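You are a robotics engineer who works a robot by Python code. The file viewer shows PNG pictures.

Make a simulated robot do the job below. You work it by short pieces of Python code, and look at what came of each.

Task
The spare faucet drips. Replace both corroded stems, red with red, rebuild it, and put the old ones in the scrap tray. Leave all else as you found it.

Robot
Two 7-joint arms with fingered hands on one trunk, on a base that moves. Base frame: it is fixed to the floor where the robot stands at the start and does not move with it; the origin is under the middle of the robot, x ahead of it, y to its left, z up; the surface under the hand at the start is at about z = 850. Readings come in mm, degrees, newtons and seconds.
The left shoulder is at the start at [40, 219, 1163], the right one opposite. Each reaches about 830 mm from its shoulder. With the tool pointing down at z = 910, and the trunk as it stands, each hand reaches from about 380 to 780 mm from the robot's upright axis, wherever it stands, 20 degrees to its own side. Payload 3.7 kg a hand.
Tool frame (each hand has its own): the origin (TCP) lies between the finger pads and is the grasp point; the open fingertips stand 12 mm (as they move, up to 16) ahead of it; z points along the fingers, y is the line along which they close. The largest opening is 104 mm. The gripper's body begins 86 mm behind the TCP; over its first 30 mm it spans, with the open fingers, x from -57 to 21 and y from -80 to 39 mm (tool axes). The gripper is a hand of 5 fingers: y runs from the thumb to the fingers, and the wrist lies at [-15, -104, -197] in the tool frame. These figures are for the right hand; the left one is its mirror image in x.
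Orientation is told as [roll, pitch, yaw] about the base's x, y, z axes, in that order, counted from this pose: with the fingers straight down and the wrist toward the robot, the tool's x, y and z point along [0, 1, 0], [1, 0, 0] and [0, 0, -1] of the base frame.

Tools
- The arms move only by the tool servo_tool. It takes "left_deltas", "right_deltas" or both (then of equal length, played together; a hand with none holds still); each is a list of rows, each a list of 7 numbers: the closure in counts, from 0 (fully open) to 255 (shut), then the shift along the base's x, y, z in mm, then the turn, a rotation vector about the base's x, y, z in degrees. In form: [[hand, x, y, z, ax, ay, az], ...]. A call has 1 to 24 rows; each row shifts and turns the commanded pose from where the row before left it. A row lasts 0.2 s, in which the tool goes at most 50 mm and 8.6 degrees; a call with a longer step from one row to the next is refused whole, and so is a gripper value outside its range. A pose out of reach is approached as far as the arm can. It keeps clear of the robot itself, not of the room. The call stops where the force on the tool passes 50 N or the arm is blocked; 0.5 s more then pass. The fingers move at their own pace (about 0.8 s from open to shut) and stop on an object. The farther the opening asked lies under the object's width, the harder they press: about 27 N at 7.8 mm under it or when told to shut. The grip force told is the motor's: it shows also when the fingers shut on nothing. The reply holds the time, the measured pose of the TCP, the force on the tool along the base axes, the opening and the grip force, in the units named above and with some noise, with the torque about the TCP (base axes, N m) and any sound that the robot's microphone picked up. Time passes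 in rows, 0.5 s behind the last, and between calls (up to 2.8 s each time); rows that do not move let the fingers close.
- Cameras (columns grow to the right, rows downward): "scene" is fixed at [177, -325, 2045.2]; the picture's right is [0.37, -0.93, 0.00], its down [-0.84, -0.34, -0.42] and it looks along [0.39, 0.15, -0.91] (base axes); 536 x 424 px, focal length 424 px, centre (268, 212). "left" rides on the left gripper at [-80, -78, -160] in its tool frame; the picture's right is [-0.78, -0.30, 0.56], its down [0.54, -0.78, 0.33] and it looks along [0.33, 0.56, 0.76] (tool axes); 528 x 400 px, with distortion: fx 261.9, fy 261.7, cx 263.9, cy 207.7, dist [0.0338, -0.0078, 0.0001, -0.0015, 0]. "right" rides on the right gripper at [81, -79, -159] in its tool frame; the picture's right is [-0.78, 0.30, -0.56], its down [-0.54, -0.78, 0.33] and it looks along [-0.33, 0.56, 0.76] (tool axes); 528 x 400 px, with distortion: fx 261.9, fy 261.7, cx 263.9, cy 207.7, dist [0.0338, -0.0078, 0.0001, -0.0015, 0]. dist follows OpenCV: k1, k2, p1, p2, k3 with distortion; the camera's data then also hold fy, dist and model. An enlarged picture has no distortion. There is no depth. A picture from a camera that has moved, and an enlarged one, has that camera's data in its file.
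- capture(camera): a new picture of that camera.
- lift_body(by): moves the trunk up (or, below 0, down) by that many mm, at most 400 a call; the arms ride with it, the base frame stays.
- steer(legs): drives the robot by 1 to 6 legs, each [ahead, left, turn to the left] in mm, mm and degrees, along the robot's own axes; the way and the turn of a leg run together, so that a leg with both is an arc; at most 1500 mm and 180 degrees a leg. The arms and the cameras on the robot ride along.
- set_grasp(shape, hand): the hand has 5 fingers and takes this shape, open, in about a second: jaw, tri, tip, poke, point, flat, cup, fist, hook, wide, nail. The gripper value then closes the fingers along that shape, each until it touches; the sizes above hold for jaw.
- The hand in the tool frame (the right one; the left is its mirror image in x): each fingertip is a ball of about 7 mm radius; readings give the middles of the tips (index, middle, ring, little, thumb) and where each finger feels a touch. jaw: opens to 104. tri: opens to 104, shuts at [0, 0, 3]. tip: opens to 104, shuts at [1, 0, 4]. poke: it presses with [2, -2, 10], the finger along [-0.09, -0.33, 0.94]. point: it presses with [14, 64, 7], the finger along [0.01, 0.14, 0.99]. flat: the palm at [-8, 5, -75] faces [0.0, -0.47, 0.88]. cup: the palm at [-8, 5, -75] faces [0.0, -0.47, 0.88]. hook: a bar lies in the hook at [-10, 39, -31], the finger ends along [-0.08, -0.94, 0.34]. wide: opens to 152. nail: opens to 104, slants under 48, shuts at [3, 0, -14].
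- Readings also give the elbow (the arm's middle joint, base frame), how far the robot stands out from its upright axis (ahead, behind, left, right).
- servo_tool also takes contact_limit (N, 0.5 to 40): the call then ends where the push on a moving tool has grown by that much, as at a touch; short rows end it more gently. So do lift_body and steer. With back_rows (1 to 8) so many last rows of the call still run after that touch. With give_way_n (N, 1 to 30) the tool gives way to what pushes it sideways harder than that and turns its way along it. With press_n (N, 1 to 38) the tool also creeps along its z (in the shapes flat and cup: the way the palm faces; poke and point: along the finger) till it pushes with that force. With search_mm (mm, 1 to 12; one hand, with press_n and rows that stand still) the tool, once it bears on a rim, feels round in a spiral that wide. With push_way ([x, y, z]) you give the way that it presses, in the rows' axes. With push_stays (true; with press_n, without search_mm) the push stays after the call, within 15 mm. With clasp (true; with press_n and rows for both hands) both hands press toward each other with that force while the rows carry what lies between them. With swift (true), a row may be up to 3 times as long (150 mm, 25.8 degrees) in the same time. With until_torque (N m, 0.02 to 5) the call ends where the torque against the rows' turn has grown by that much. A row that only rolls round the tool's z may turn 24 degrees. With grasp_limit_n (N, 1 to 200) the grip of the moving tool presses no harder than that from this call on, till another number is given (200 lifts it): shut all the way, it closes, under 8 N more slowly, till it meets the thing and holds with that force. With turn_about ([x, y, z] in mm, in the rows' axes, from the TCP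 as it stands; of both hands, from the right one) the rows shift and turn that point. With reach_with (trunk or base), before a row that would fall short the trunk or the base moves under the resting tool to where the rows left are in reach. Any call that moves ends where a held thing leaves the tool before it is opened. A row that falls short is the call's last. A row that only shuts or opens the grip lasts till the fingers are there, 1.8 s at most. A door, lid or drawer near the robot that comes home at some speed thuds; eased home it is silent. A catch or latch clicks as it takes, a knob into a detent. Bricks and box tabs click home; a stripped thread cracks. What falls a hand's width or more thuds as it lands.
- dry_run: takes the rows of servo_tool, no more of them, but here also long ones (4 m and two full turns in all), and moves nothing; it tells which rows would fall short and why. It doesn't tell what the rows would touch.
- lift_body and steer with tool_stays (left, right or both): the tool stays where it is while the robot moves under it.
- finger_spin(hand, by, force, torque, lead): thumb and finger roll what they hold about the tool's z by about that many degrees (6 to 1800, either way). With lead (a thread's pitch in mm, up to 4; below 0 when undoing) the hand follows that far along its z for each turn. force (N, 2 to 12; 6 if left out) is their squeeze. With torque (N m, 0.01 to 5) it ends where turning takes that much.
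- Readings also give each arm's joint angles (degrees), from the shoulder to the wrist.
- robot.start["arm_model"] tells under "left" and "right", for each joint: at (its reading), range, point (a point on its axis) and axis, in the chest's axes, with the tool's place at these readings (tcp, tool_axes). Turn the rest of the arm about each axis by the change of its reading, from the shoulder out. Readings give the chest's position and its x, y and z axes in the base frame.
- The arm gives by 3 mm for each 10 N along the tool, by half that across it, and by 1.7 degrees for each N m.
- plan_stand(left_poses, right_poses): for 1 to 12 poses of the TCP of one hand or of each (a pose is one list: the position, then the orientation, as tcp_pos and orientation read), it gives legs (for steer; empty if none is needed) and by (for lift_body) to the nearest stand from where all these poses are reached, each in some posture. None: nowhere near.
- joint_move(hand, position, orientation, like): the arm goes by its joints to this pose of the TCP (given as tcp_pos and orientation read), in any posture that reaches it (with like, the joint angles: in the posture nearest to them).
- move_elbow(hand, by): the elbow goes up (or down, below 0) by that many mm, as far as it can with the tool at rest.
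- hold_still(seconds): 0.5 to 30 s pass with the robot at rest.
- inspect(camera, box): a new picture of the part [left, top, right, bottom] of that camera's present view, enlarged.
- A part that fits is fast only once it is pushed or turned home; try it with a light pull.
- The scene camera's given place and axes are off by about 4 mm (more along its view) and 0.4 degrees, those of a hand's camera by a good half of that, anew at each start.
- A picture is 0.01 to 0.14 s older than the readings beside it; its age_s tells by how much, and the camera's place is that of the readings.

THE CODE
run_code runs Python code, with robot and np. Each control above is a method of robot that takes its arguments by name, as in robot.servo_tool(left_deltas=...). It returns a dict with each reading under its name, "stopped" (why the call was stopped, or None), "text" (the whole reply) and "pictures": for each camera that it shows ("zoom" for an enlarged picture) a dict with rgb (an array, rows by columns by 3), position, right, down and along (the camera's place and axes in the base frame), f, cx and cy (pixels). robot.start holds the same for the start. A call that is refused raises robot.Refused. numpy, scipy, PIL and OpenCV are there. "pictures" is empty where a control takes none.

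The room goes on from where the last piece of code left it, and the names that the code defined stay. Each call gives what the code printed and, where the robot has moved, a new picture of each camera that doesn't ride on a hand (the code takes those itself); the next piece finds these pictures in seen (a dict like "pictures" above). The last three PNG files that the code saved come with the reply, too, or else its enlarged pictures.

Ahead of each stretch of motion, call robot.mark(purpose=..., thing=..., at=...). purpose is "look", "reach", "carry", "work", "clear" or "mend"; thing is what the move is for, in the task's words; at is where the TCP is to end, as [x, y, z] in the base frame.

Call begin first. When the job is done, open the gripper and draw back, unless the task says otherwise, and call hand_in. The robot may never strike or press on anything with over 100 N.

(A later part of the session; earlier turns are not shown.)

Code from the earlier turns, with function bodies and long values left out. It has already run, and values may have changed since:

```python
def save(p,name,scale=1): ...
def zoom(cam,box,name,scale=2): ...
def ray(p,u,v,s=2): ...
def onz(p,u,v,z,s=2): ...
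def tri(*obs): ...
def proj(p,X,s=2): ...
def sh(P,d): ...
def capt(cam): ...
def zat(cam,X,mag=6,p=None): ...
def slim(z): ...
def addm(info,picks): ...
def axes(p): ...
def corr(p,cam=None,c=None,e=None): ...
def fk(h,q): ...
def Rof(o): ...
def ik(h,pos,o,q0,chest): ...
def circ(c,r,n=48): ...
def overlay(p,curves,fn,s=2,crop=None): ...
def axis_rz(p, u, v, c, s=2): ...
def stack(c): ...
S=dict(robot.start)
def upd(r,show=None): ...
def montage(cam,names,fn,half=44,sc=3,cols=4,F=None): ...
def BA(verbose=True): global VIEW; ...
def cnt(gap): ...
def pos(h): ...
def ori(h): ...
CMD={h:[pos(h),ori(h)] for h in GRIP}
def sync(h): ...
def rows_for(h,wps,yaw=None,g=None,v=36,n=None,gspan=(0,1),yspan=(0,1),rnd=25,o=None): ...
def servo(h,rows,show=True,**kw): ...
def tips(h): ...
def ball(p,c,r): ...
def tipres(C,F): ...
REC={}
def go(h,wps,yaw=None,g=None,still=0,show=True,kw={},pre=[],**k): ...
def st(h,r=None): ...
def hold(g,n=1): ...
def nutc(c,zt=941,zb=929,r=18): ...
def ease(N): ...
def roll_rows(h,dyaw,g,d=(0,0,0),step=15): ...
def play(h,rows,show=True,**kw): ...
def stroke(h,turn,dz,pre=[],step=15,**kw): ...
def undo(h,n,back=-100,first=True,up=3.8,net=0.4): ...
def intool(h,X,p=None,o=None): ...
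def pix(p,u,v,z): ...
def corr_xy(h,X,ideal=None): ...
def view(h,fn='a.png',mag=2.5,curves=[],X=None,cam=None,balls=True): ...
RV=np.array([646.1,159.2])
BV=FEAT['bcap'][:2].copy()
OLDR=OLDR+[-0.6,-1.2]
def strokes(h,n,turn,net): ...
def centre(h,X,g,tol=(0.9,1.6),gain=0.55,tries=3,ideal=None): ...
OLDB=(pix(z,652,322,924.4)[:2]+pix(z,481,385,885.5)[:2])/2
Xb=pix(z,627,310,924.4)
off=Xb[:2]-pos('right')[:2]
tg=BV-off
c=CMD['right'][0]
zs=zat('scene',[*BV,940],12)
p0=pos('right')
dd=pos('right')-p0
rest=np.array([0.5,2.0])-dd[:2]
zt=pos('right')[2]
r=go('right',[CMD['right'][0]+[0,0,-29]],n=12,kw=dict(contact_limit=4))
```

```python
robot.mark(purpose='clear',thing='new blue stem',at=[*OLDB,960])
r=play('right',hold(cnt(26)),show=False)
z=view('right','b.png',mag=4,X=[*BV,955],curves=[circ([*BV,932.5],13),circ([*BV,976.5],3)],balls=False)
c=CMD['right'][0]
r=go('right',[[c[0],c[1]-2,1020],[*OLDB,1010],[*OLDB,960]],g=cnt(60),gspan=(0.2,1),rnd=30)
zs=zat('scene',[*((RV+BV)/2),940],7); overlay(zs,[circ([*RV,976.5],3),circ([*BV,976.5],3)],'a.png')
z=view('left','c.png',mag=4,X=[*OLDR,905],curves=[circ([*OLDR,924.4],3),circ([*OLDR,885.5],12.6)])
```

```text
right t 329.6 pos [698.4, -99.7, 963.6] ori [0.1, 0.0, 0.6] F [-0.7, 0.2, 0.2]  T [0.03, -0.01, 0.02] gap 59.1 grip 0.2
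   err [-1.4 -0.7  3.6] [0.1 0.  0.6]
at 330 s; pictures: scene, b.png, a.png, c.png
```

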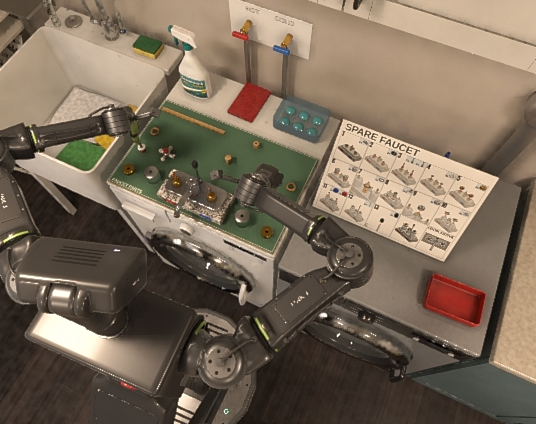

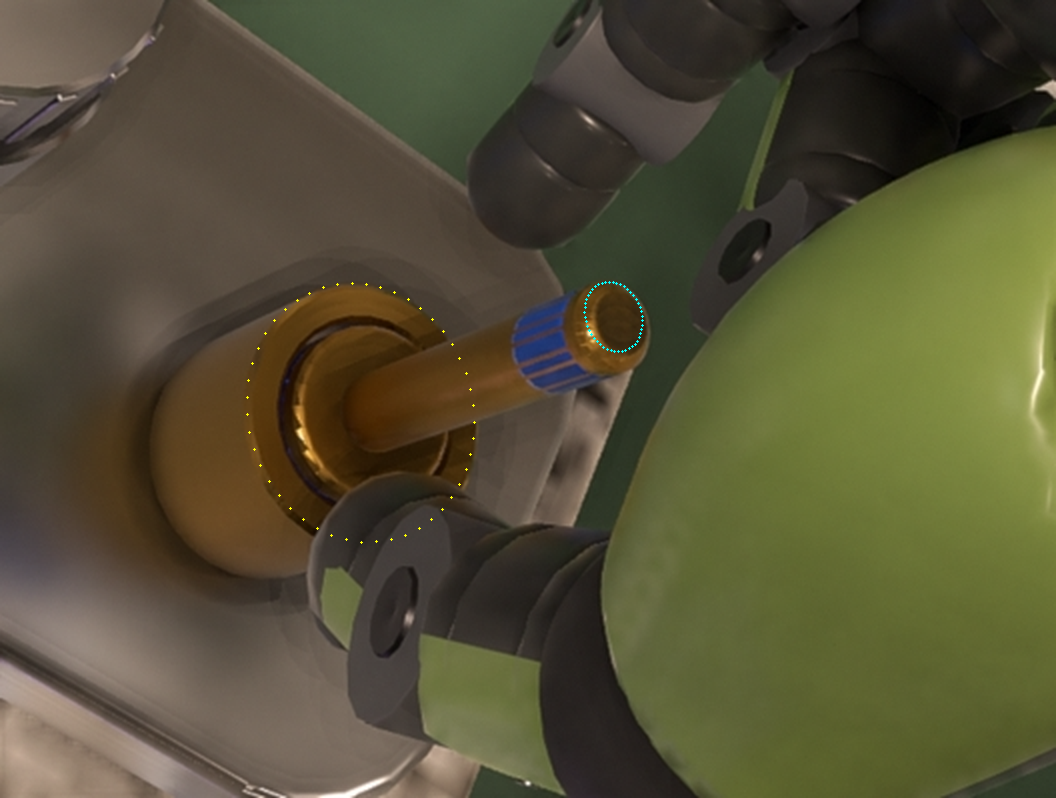

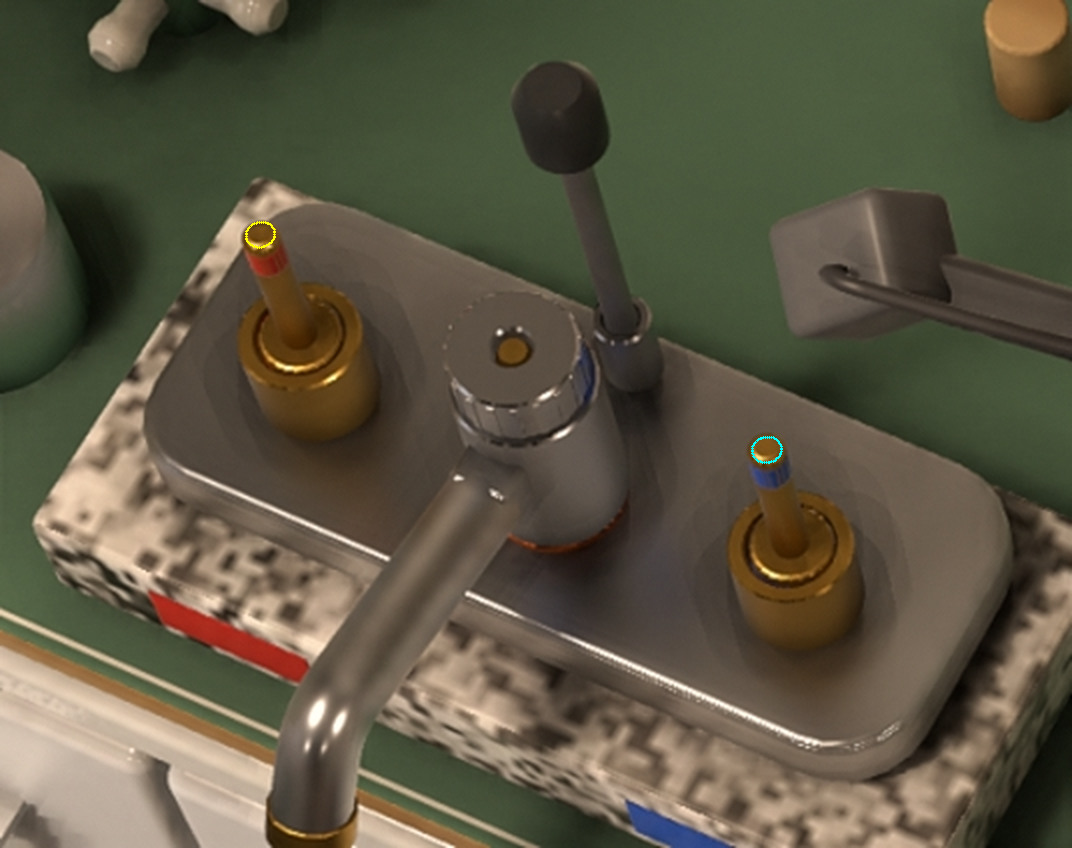

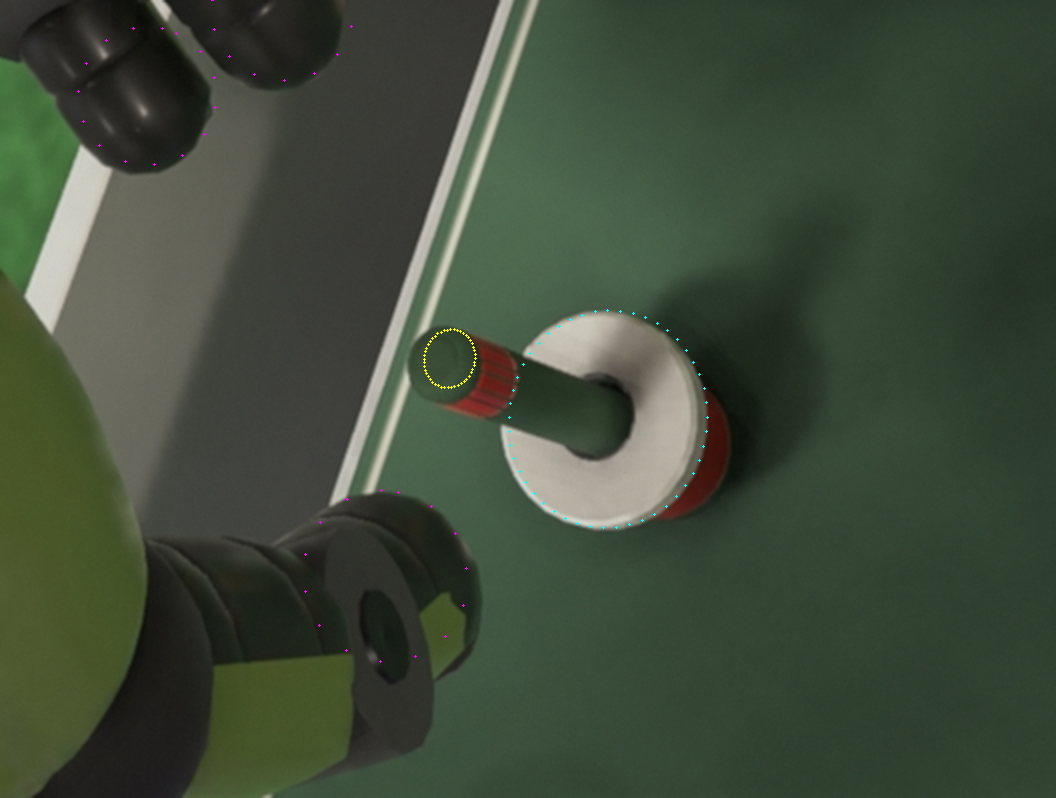

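```python
Xt=pix(z,440,358,924.4); print(Xt,axis_rz(z,599,417,Xt),pix(z,599,417,884))
OLDR=Xt[:2].copy(); W=np.r_[(Xt[:2]+pix(z,599,417,884)[:2])/2,882.6]
tg=W[:2]-(Rof(ori('left'))@np.array([0.2,1.0,0]))[:2]
robot.mark(purpose='reach',thing='washer of the red valve',at=[*tg,885.6])
r=go('left',[[*tg,902]],v=24,g=cnt(38))
r=go('left',[[*tg,886]],n=4)
z=view('left',mag=4,X=[*OLDR,895],curves=[circ([*OLDR,924.4],3),circ([*W[:2],884],12.6)]); print(intool('left',W),S['left_fingertips'])
```

```text
[734.9 341.4 924.4] (np.float64(884.9362216798872), np.float64(0.04117224654623655)) [735.  341.8 884. ]
left t 330.9 pos [735.3, 339.4, 898.4] ori [-0.3, -0.2, 41.4] F [-0.3, -0.1, 0.8]  T [-0.01, 0.01, 0.01] gap 38.4 grip 0.1
   err [ 0.9 -1.4 -3.6] [-0.3 -0.2 -0.1]
left t 331.9 pos [735.0, 340.8, 882.0] ori [-0.4, -0.2, 41.4] F [0.5, -0.2, 0.4]  T [0.02, 0.01, -0.01] gap 38.4 grip 0.0
   err [ 0.6  0.  -4. ] [-0.4 -0.2 -0.1]
[ 0.6  0.5 -0.6] [[-9.2, 27.0, 4.2], [7.5, 25.3, 4.6], [25.3, -6.8, -54.9], [36.2, -7.8, -62.0], [0.3, -27.1, 3.6]]
at 332 s; pictures: scene, a.png
```

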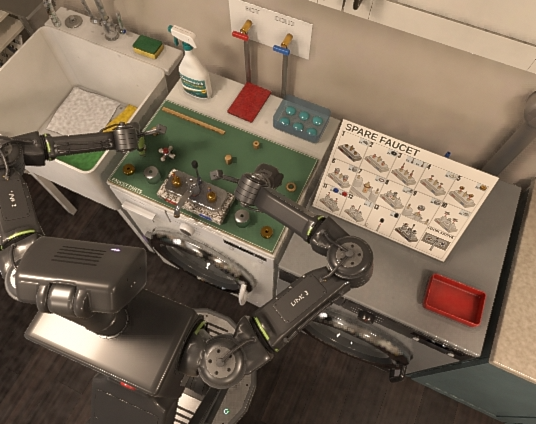

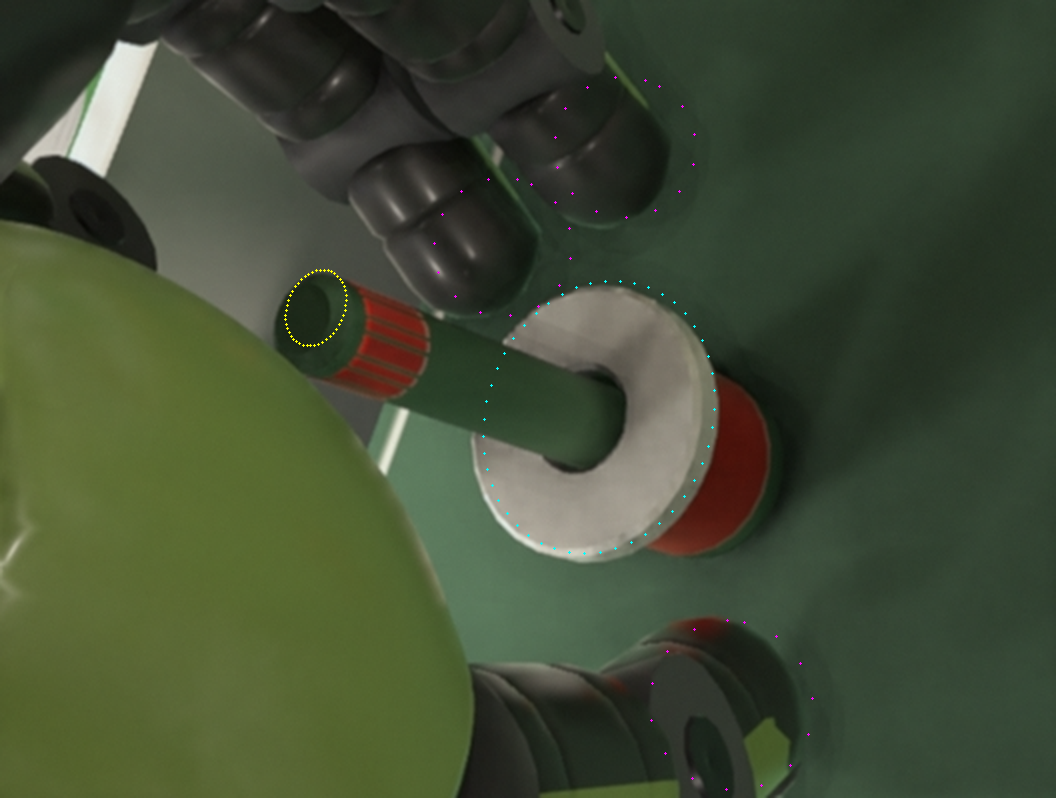

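```python
CMD['left'][0][2]-=3.8
r=play('left',[[cnt(34),-0.2,0.2,2.0,0,0,0],[cnt(32),0,0,1.8,0,0,0]])
if abs(pos('left')[2]-886.3)<1.3:
    r=play('left',hold(255,2),grasp_limit_n=5); print(S['left_fingertips'])
z=view('left',mag=4,X=[*OLDR,895],curves=[circ([*OLDR,924.4],3),circ([*W[:2],884.8],12.6)])
```

```text
left t 332.8 pos [733.6, 341.5, 888.5] ori [-0.1, -0.2, 41.6] F [-0.5, -0.1, 0.2]  T [0.0, -0.02, -0.05] gap 30.4 grip 0.0
at 333 s; pictures: scene, a.png
```

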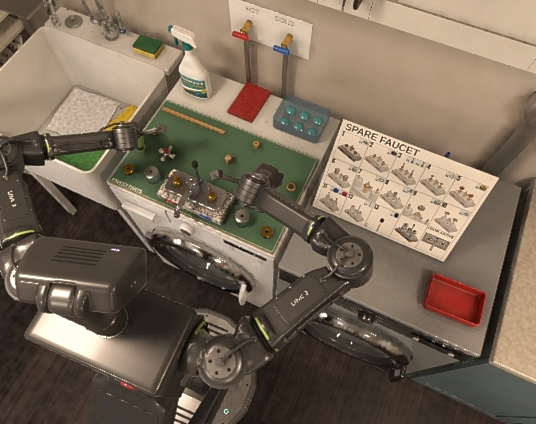

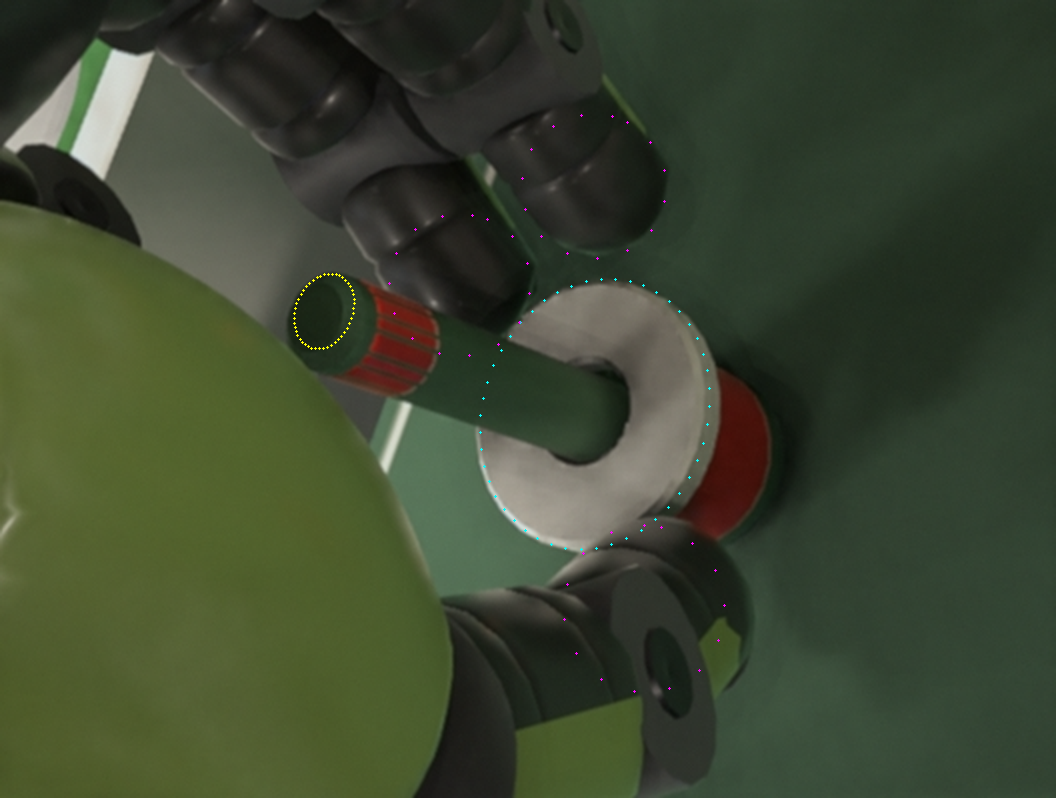

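```python
CMD['left'][0][2]+=1.5
r=play('left',[[cnt(27),0.15,0,-0.6,0,0,0]])
if 884.6<pos('left')[2]<887.3:
    r=play('left',hold(255,2),grasp_limit_n=5); print(S['left_fingertips'])
z=view('left',mag=4,X=[*OLDR,895],curves=[circ([*OLDR,924.4],3),circ([*W[:2],884.8],12.6)])
```

```text
left t 333.4 pos [733.6, 341.8, 889.0] ori [-0.2, -0.1, 41.5] F [0.0, 0.4, -0.1]  T [-0.01, -0.05, 0.01] gap 26.7 grip 0.1
at 333 s; pictures: scene, a.png
```

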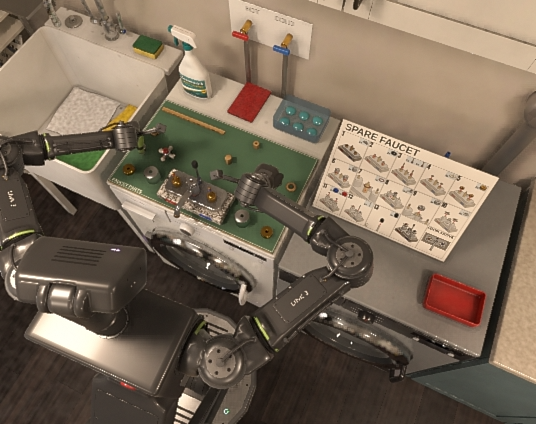

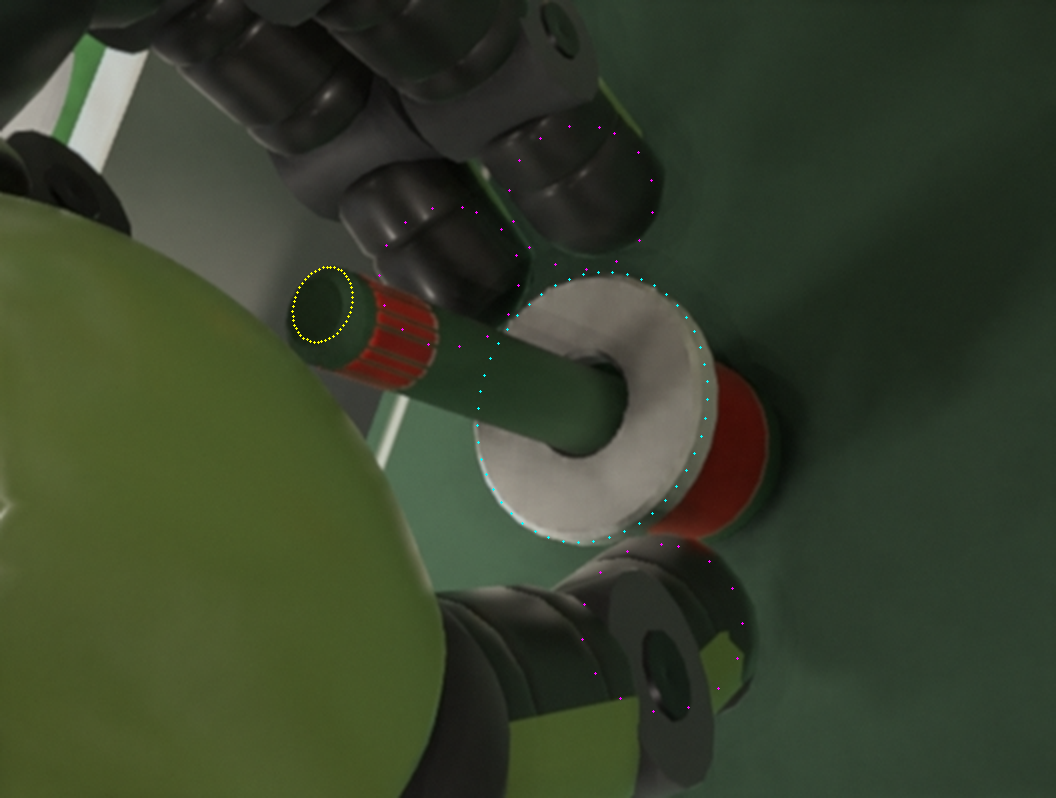

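```python
r=play('left',[[cnt(27),0.3,0,-2.4,0,0,0]])
if 884.4<pos('left')[2]<887.3:
    r=play('left',hold(255,2),grasp_limit_n=5); print(S['left_fingertips'])
z=view('left',mag=4,X=[*OLDR,895],curves=[circ([*OLDR,924.4],3),circ([*W[:2],884.8],12.6)])
```

```text
left t 333.8 pos [735.8, 340.6, 884.9] ori [-0.2, -0.3, 41.6] F [0.0, 0.5, -1.1]  T [-0.06, -0.03, 0.02] gap 26.4 grip 0.0
left t 334.9 pos [735.6, 340.5, 884.7] ori [-0.2, -0.2, 41.6] F [0.2, 0.2, -0.2] ('mean', [-0.17, 0.11, 0.27]) T [0.01, 0.03, 0.03] gap 13.4 grip 5.0
   | left_touch: [[-4.1, 9.4, 0.8], [6.0, 7.6, 4.1], -, -, [0.1, -10.3, 2.5]]
[[-8.1, 12.7, 3.9], [9.3, 12.8, 4.0], [24.7, -7.2, -59.3], [35.8, -7.9, -65.4], [-0.3, -15.4, 2.7]]
at 335 s; pictures: scene, a.png
```

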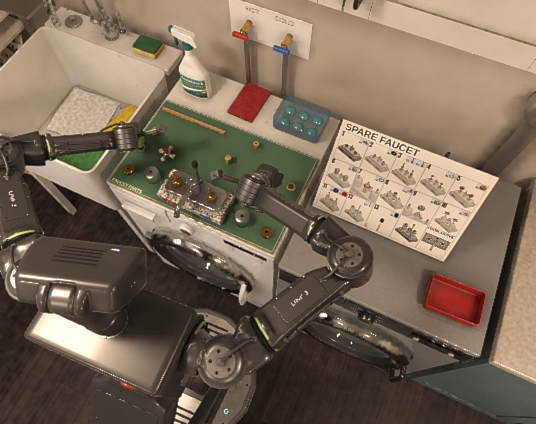

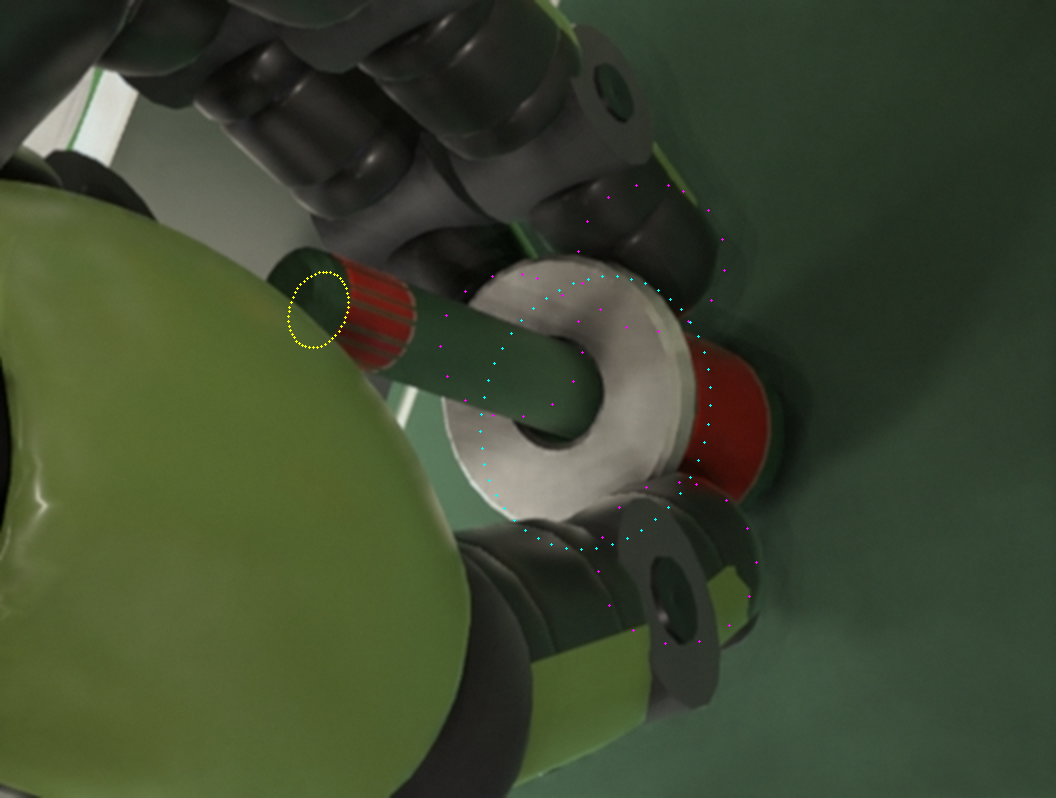

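```python
robot.mark(purpose='mend',thing='washer of the red valve (grip its rim)',at=[*tg,887.3])
r=play('left',[[cnt(22),0,0,0,0,0,0],[cnt(29),0,0,0,0,0,0],[cnt(29),0,0,1.5,0,0,0]])
z=view('left','b.png',mag=4,X=[*OLDR,895],curves=[circ([*OLDR,924.4],3),circ([*W[:2],884.8],12.6)])
```

```text
left t 336.7 pos [734.5, 341.0, 886.3] ori [-0.2, -0.2, 41.6] F [0.8, -0.5, -0.2]  T [0.01, 0.0, -0.01] gap 28.7 grip 0.1
at 337 s; pictures: scene, b.png
```

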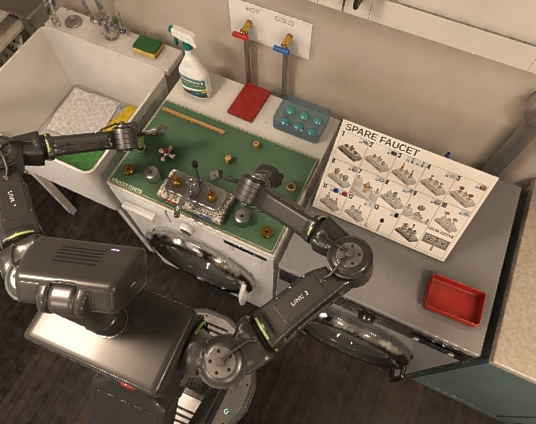

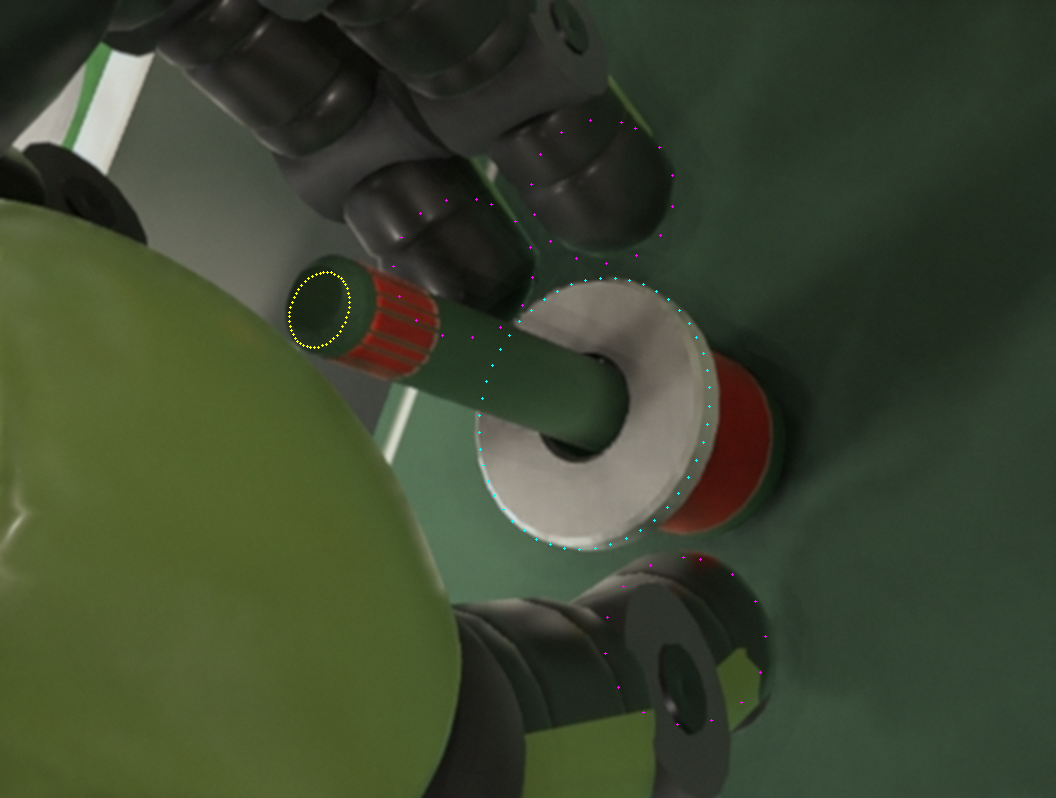

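```python
r=play('left',[[cnt(25),0,0,1.2,0,0,0]])
if 886.5<pos('left')[2]<888.8:
    r=play('left',hold(255,2),grasp_limit_n=4); print(S['left_fingertips'])
z=view('left',mag=4,X=[*OLDR,895],curves=[circ([*OLDR,924.4],3),circ([*W[:2],884.8],12.6)])
```

```text
left t 337.4 pos [736.1, 341.7, 887.6] ori [-0.2, -0.2, 41.6] F [-0.3, 0.2, 0.8]  T [0.02, -0.02, 0.04] gap 26.3 grip 0.0
left t 338.7 pos [736.2, 341.6, 887.6] ori [-0.2, -0.2, 41.6] F [0.6, 0.4, 0.5] ('mean', [-0.28, 0.05, -0.1]) T [-0.01, -0.03, 0.01] gap 18.1 grip 3.8
   | left_touch: [[-5.1, 12.9, 4.0], [5.0, 13.7, 4.1], -, -, [-0.5, -9.9, 2.5]]
[[-8.4, 16.1, 3.9], [9.3, 15.9, 3.2], [25.7, -7.2, -61.0], [36.1, -6.9, -67.3], [0.1, -15.9, 3.0]]
at 339 s; pictures: scene, a.png
```

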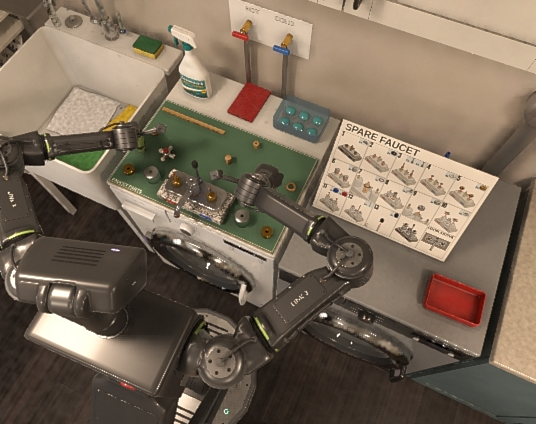

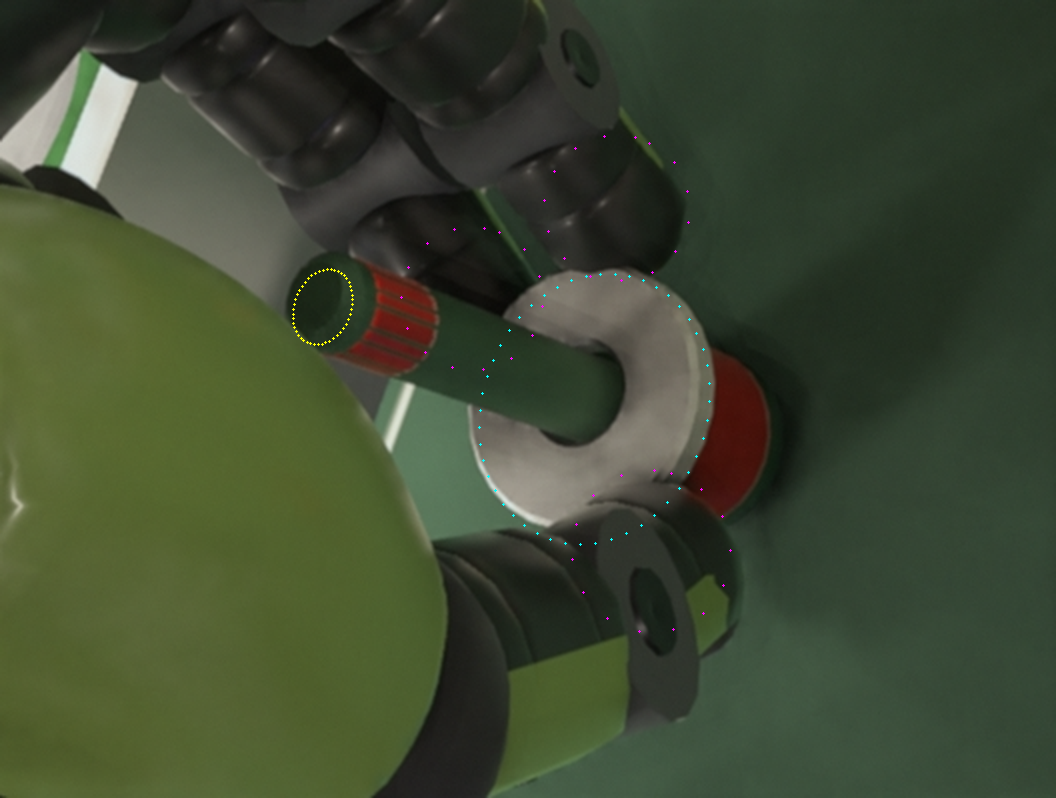

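```python
ZW=z; REC['L_washer']=dict(meas=pos('left'),pic=z)
robot.mark(purpose='carry',thing='washer of the red valve',at=[*RV,940])
r=go('left',[CMD['left'][0]+[-0.3,-0.3,56]],n=9)
z=view('left',mag=4,X=pos('left')-[0,0,15],curves=[circ([*OLDR,924.4],3)])
```

```text
left t 340.9 pos [733.7, 340.8, 943.2] ori [-0.3, -0.2, 41.6] F [0.2, -0.2, -0.5]  T [-0.02, 0.0, 0.03] gap 18.4 grip 3.9
   | left_touch: [[-4.8, 13.4, 3.2], [4.6, 12.8, 4.0], -, -, [-0.1, -9.4, 3.5]]
   err [-0.6  0.1  0. ] [-0.3 -0.2  0.1]
at 341 s; pictures: scene, a.png
```

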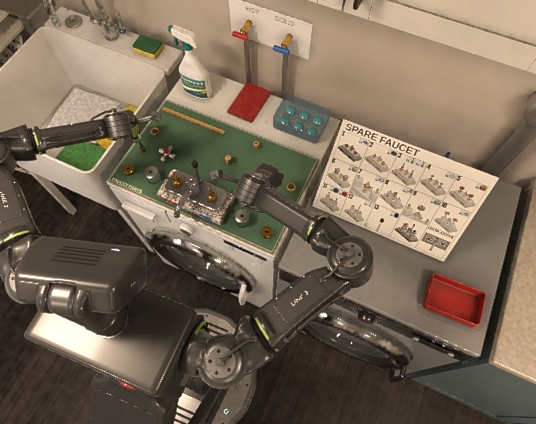

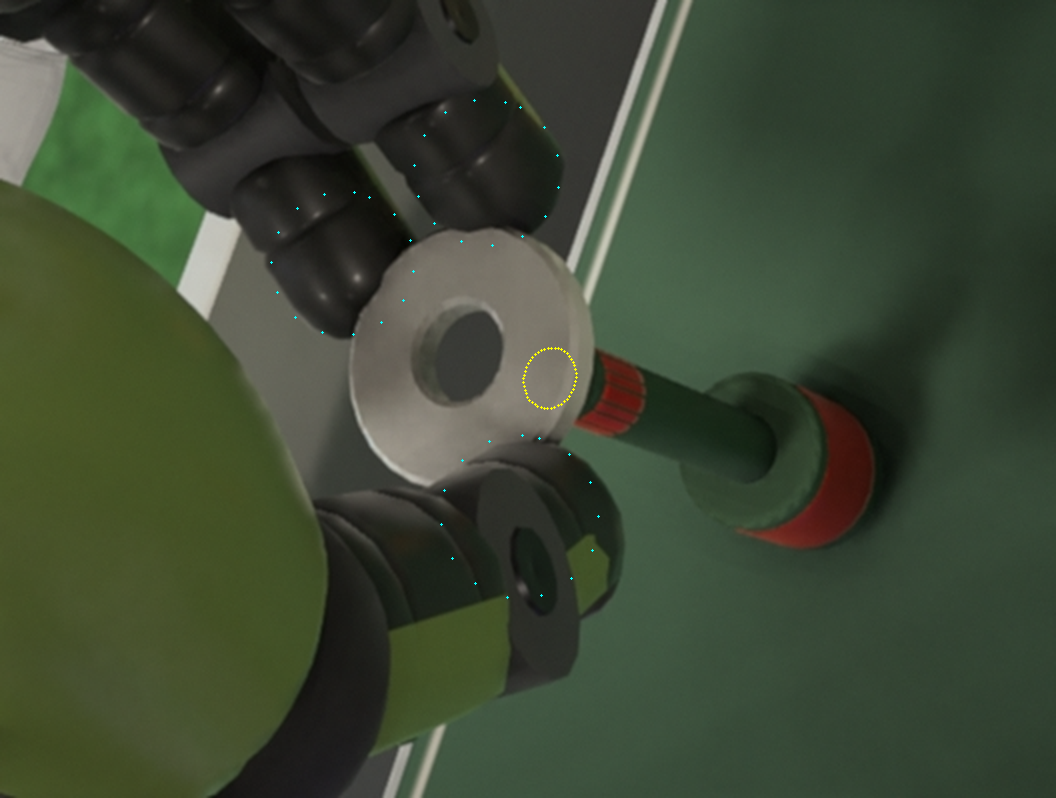

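```python
Xw=pix(z,457,351,pos('left')[2]-2.0); off=Xw[:2]-pos('left')[:2]; print(intool('left',Xw),off)
tg=RV-off; c=CMD['left'][0]
r=go('left',[[c[0],c[1],1005],[tg[0],tg[1],1010],[tg[0],tg[1],987]],rnd=45,v=32)
def wview(h,V,fn='a.png'):
    p=pos(h); c=p[:2]+off
    return view(h,fn,mag=5,X=[*V,975],curves=[circ([*V,976.5],3),circ([*V,932.5],13),circ([*c,p[2]-2],4.9),circ([*V,p[2]-2],4.9)],balls=False)
z=wview('left',RV); print(pos('left')[:2]+off-RV)
```

```text
[0.  0.6 2. ] [0.5 0.4]
left t 343.2 pos [642.8, 158.6, 988.2] ori [-0.2, -0.3, 41.6] F [0.3, 0.6, -0.2]  T [-0.03, -0.01, -0.01] gap 18.5 grip 3.8
   | left_touch: [[-5.2, 13.3, 3.9], [5.0, 13.9, 4.2], -, -, [0.7, -10.2, 2.7]]
   err [-2.8 -0.2  1.2] [-0.2 -0.3  0.1]
[-2.8 -0.2]
at 343 s; pictures: scene, a.png
```

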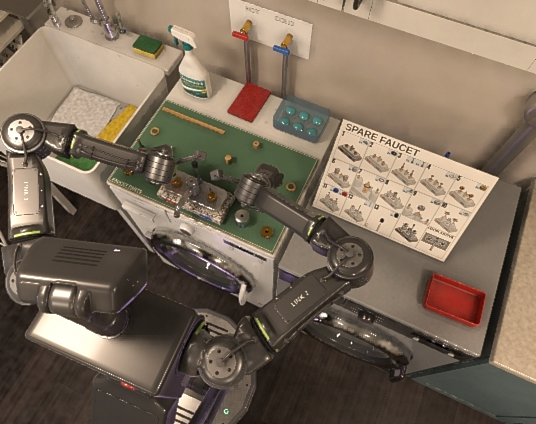

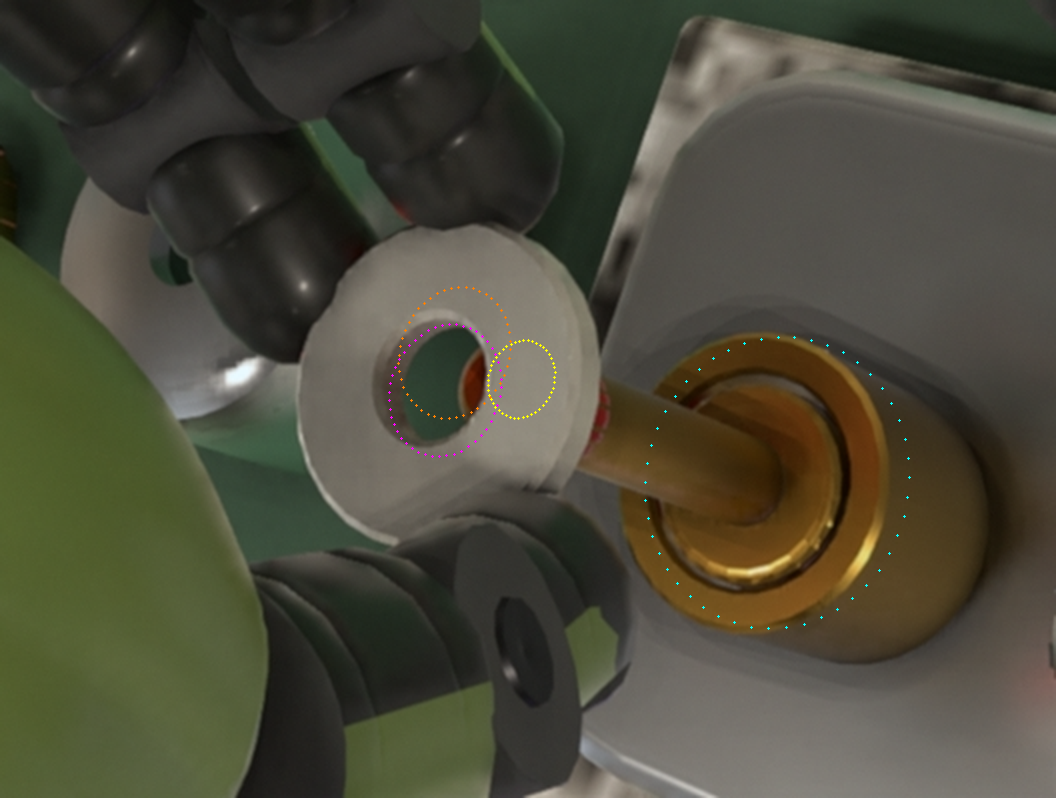

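```python
r=go('left',[CMD['left'][0]+[0,0.2,-3.5]],n=2)
z=wview('left',RV); print(pos('left')[:2]+off-RV)
```

```text
left t 344.7 pos [644.0, 157.2, 983.0] ori [-0.2, -0.2, 41.5] F [0.2, -0.4, 0.0]  T [0.0, -0.02, 0.0] gap 17.9 grip 3.9
   | left_touch: [[-5.2, 13.6, 4.1], [4.9, 12.7, 3.9], -, -, [-0.1, -9.7, 3.2]]
   err [-1.6 -1.8 -0.5] [-0.2 -0.2 -0. ]
[-1.6 -1.6]
at 345 s; pictures: scene, a.png
```

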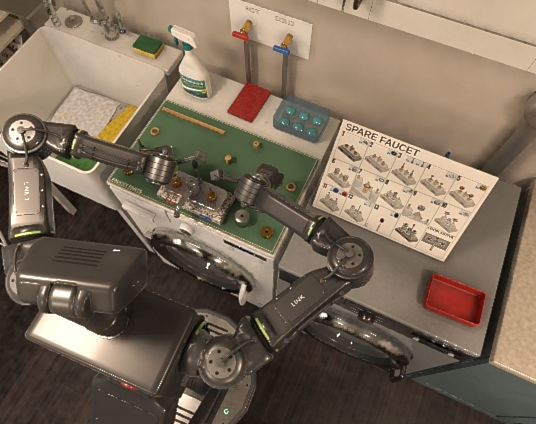

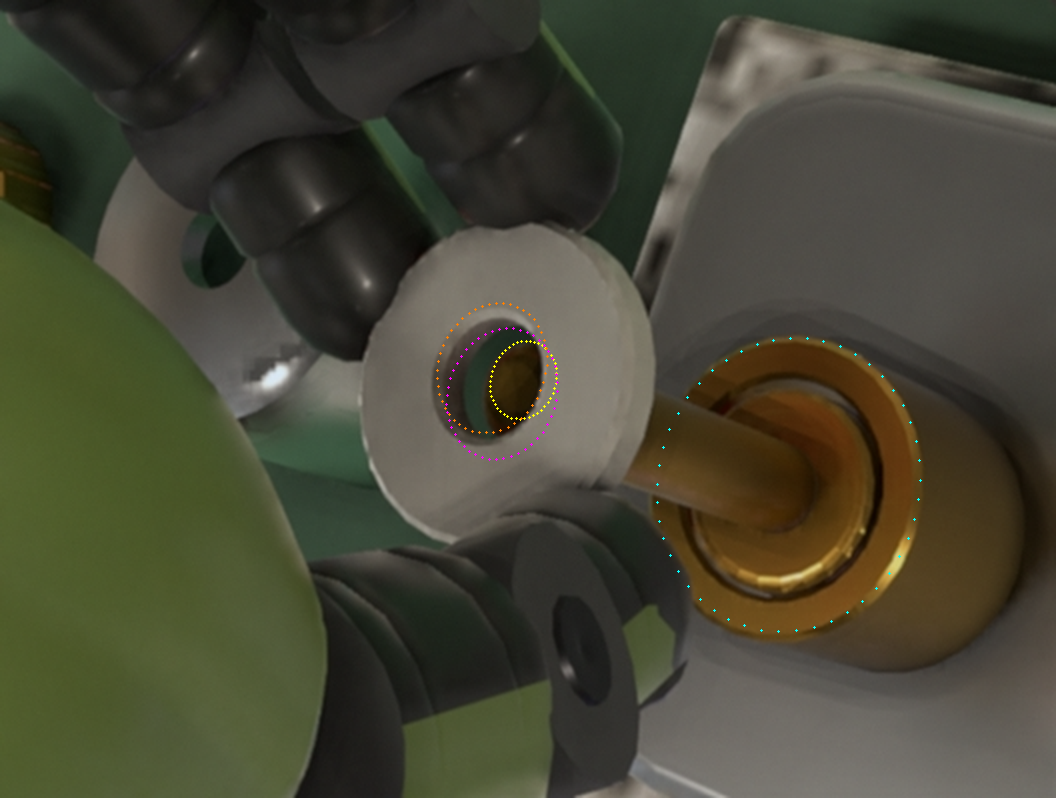

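```python
robot.mark(purpose='work',thing='washer of the red valve (onto the stem)',at=[*tg,938.5])
r=go('left',[CMD['left'][0]+[0.2,0.3,-10]],n=4,kw=dict(contact_limit=2))
z=wview('left',RV,'b.png')
if not r['stopped']:
    c=CMD['left'][0].copy(); c[2]=935
    r=go('left',[c],n=10,kw=dict(contact_limit=2))
    z=view('left',mag=4,X=[*RV,945],curves=[circ([*RV,976.5],3),circ([*RV,936.3],12.6)],balls=False)
```

```text
left t 345.9 pos [646.2, 157.5, 973.5] ori [-0.2, -0.3, 41.5] F [0.0, 0.0, -0.3]  T [-0.04, 0.01, 0.01] gap 17.9 grip 4.1
   | left_touch: [[-5.2, 12.6, 3.9], [5.4, 12.5, 4.1], -, -, [-0.9, -9.9, 2.7]]
   err [ 0.4 -1.8  0. ] [-0.2 -0.3 -0. ]
left t 348.2 pos [645.1, 159.5, 942.3] ori [-0.2, -0.2, 41.5] F [0.3, -0.3, 1.6]  T [0.0, 0.0, 0.0] gap 18.1 grip 4.2
   | left_touch: [[-5.5, 12.7, 4.0], [4.9, 12.5, 4.3], -, -, [0.5, -11.2, 4.0]]
   | stopped in row 9 (left hand): the force on the tool changed by as much as was asked; the commanded pose now lies on the row's line, as far along as the tool got
at 348 s; pictures: scene, b.png, a.png
```

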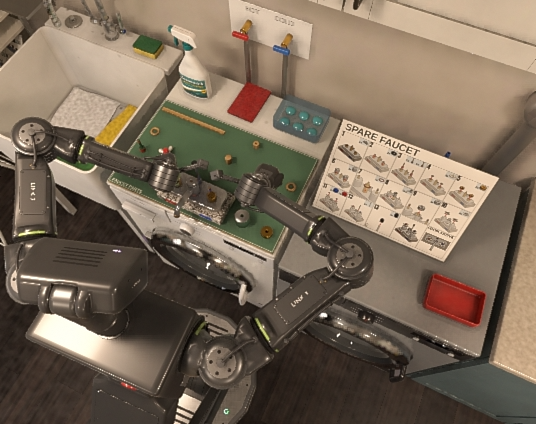

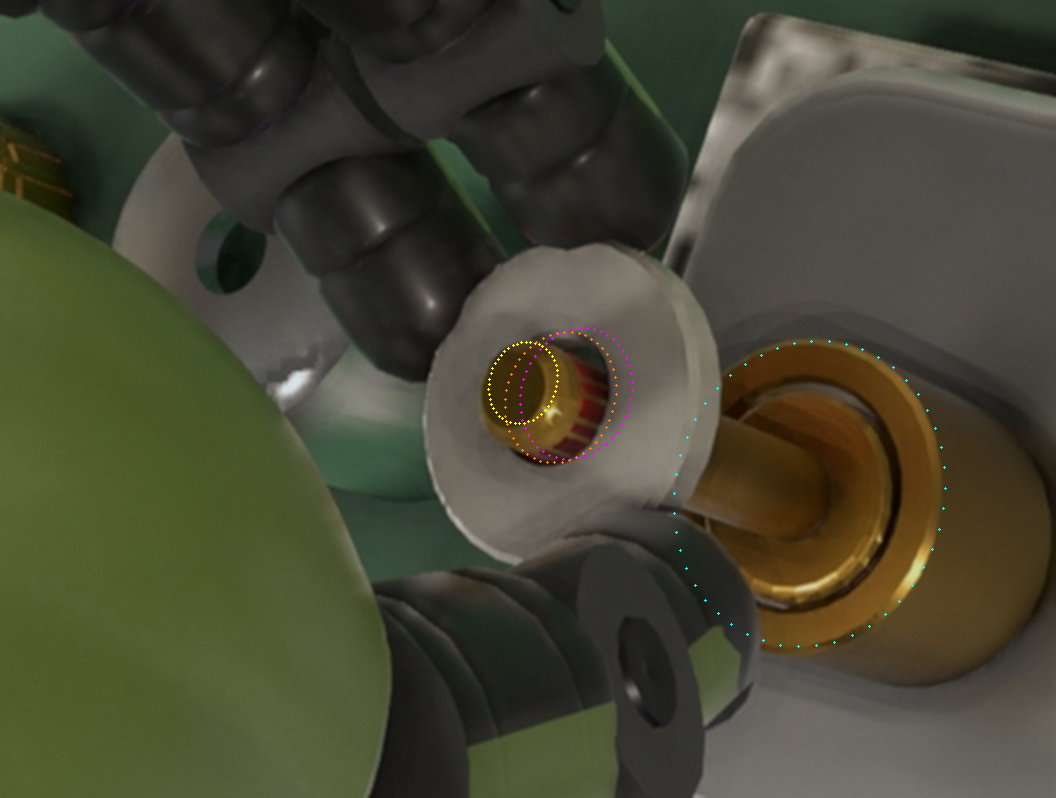

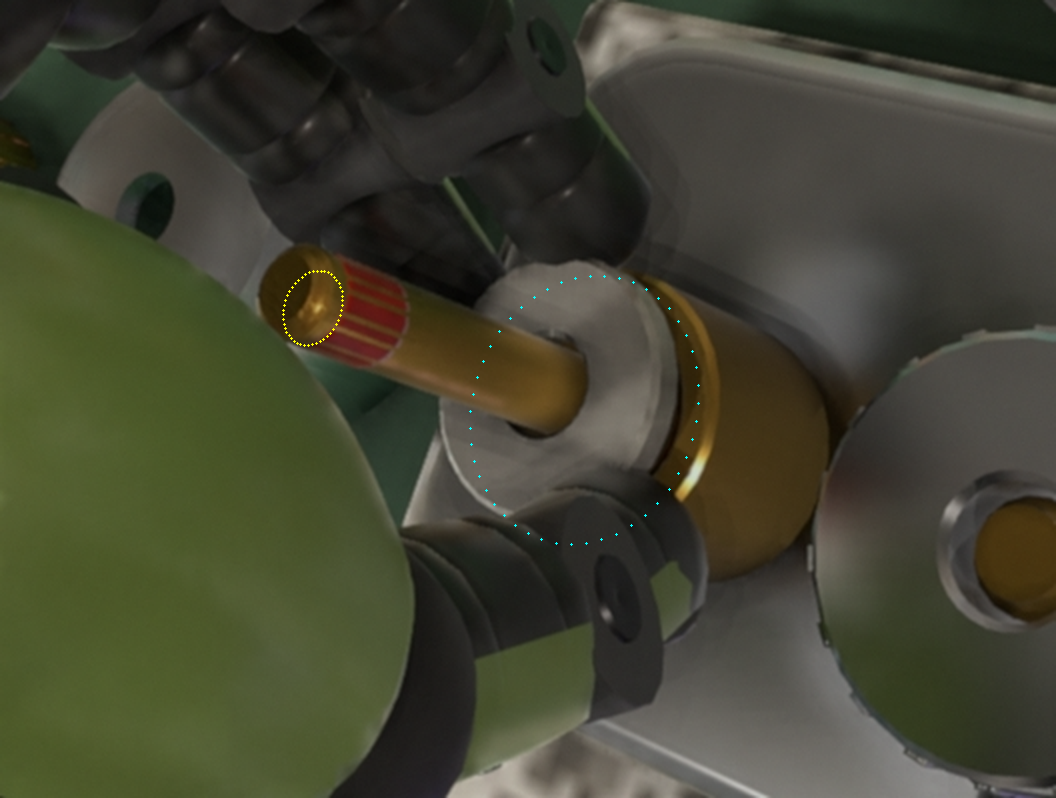

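```python
robot.mark(purpose='clear',thing='washer of the red valve',at=[*RV,1000])
r=play('left',[[cnt(26),0,0,0,0,0,0],[cnt(38),0,0,0,0,0,0]])
z=view('left','b.png',mag=4,X=[*RV,945],curves=[circ([*RV,976.5],3),circ([*RV,936.3],12.6)],balls=False)
pp=REC['L_nut_park']; NUTL=pix(pp['pic'],471,355,876.3)[:2]; print(NUTL,pp['meas'])
c=CMD['left'][0]
r=go('left',[[c[0],c[1],1015],[*NUTL,1000],[*NUTL,915]],g=cnt(50),rnd=30)
zs=zat('scene',[*RV,940],9); overlay(zs,[circ([*RV,976.5],3),circ([*RV,936.3],12.6)],'a.png')
z=view('left','c.png',mag=3,X=[*NUTL,890],curves=[circ([*NUTL,876.3],17.3)])
```

```text
left t 349.9 pos [645.1, 159.9, 942.1] ori [-0.2, -0.2, 41.5] F [-0.4, -0.8, -0.5] ('mean', [-0.27, -0.05, 0.55]) T [0.03, 0.03, -0.02] gap 37.1 grip 0.1
[652.5 347.9] [650.9 345.2 874.1]
left t 353.2 pos [653.5, 347.6, 914.4] ori [-0.2, -0.1, 41.6] F [-0.3, 0.4, -0.5]  T [-0.01, 0.04, 0.0] gap 48.2 grip 0.0
   err [ 1.  -0.3 -0.6] [-0.2 -0.1  0.1]
at 353 s; pictures: scene, b.png, a.png, c.png
```

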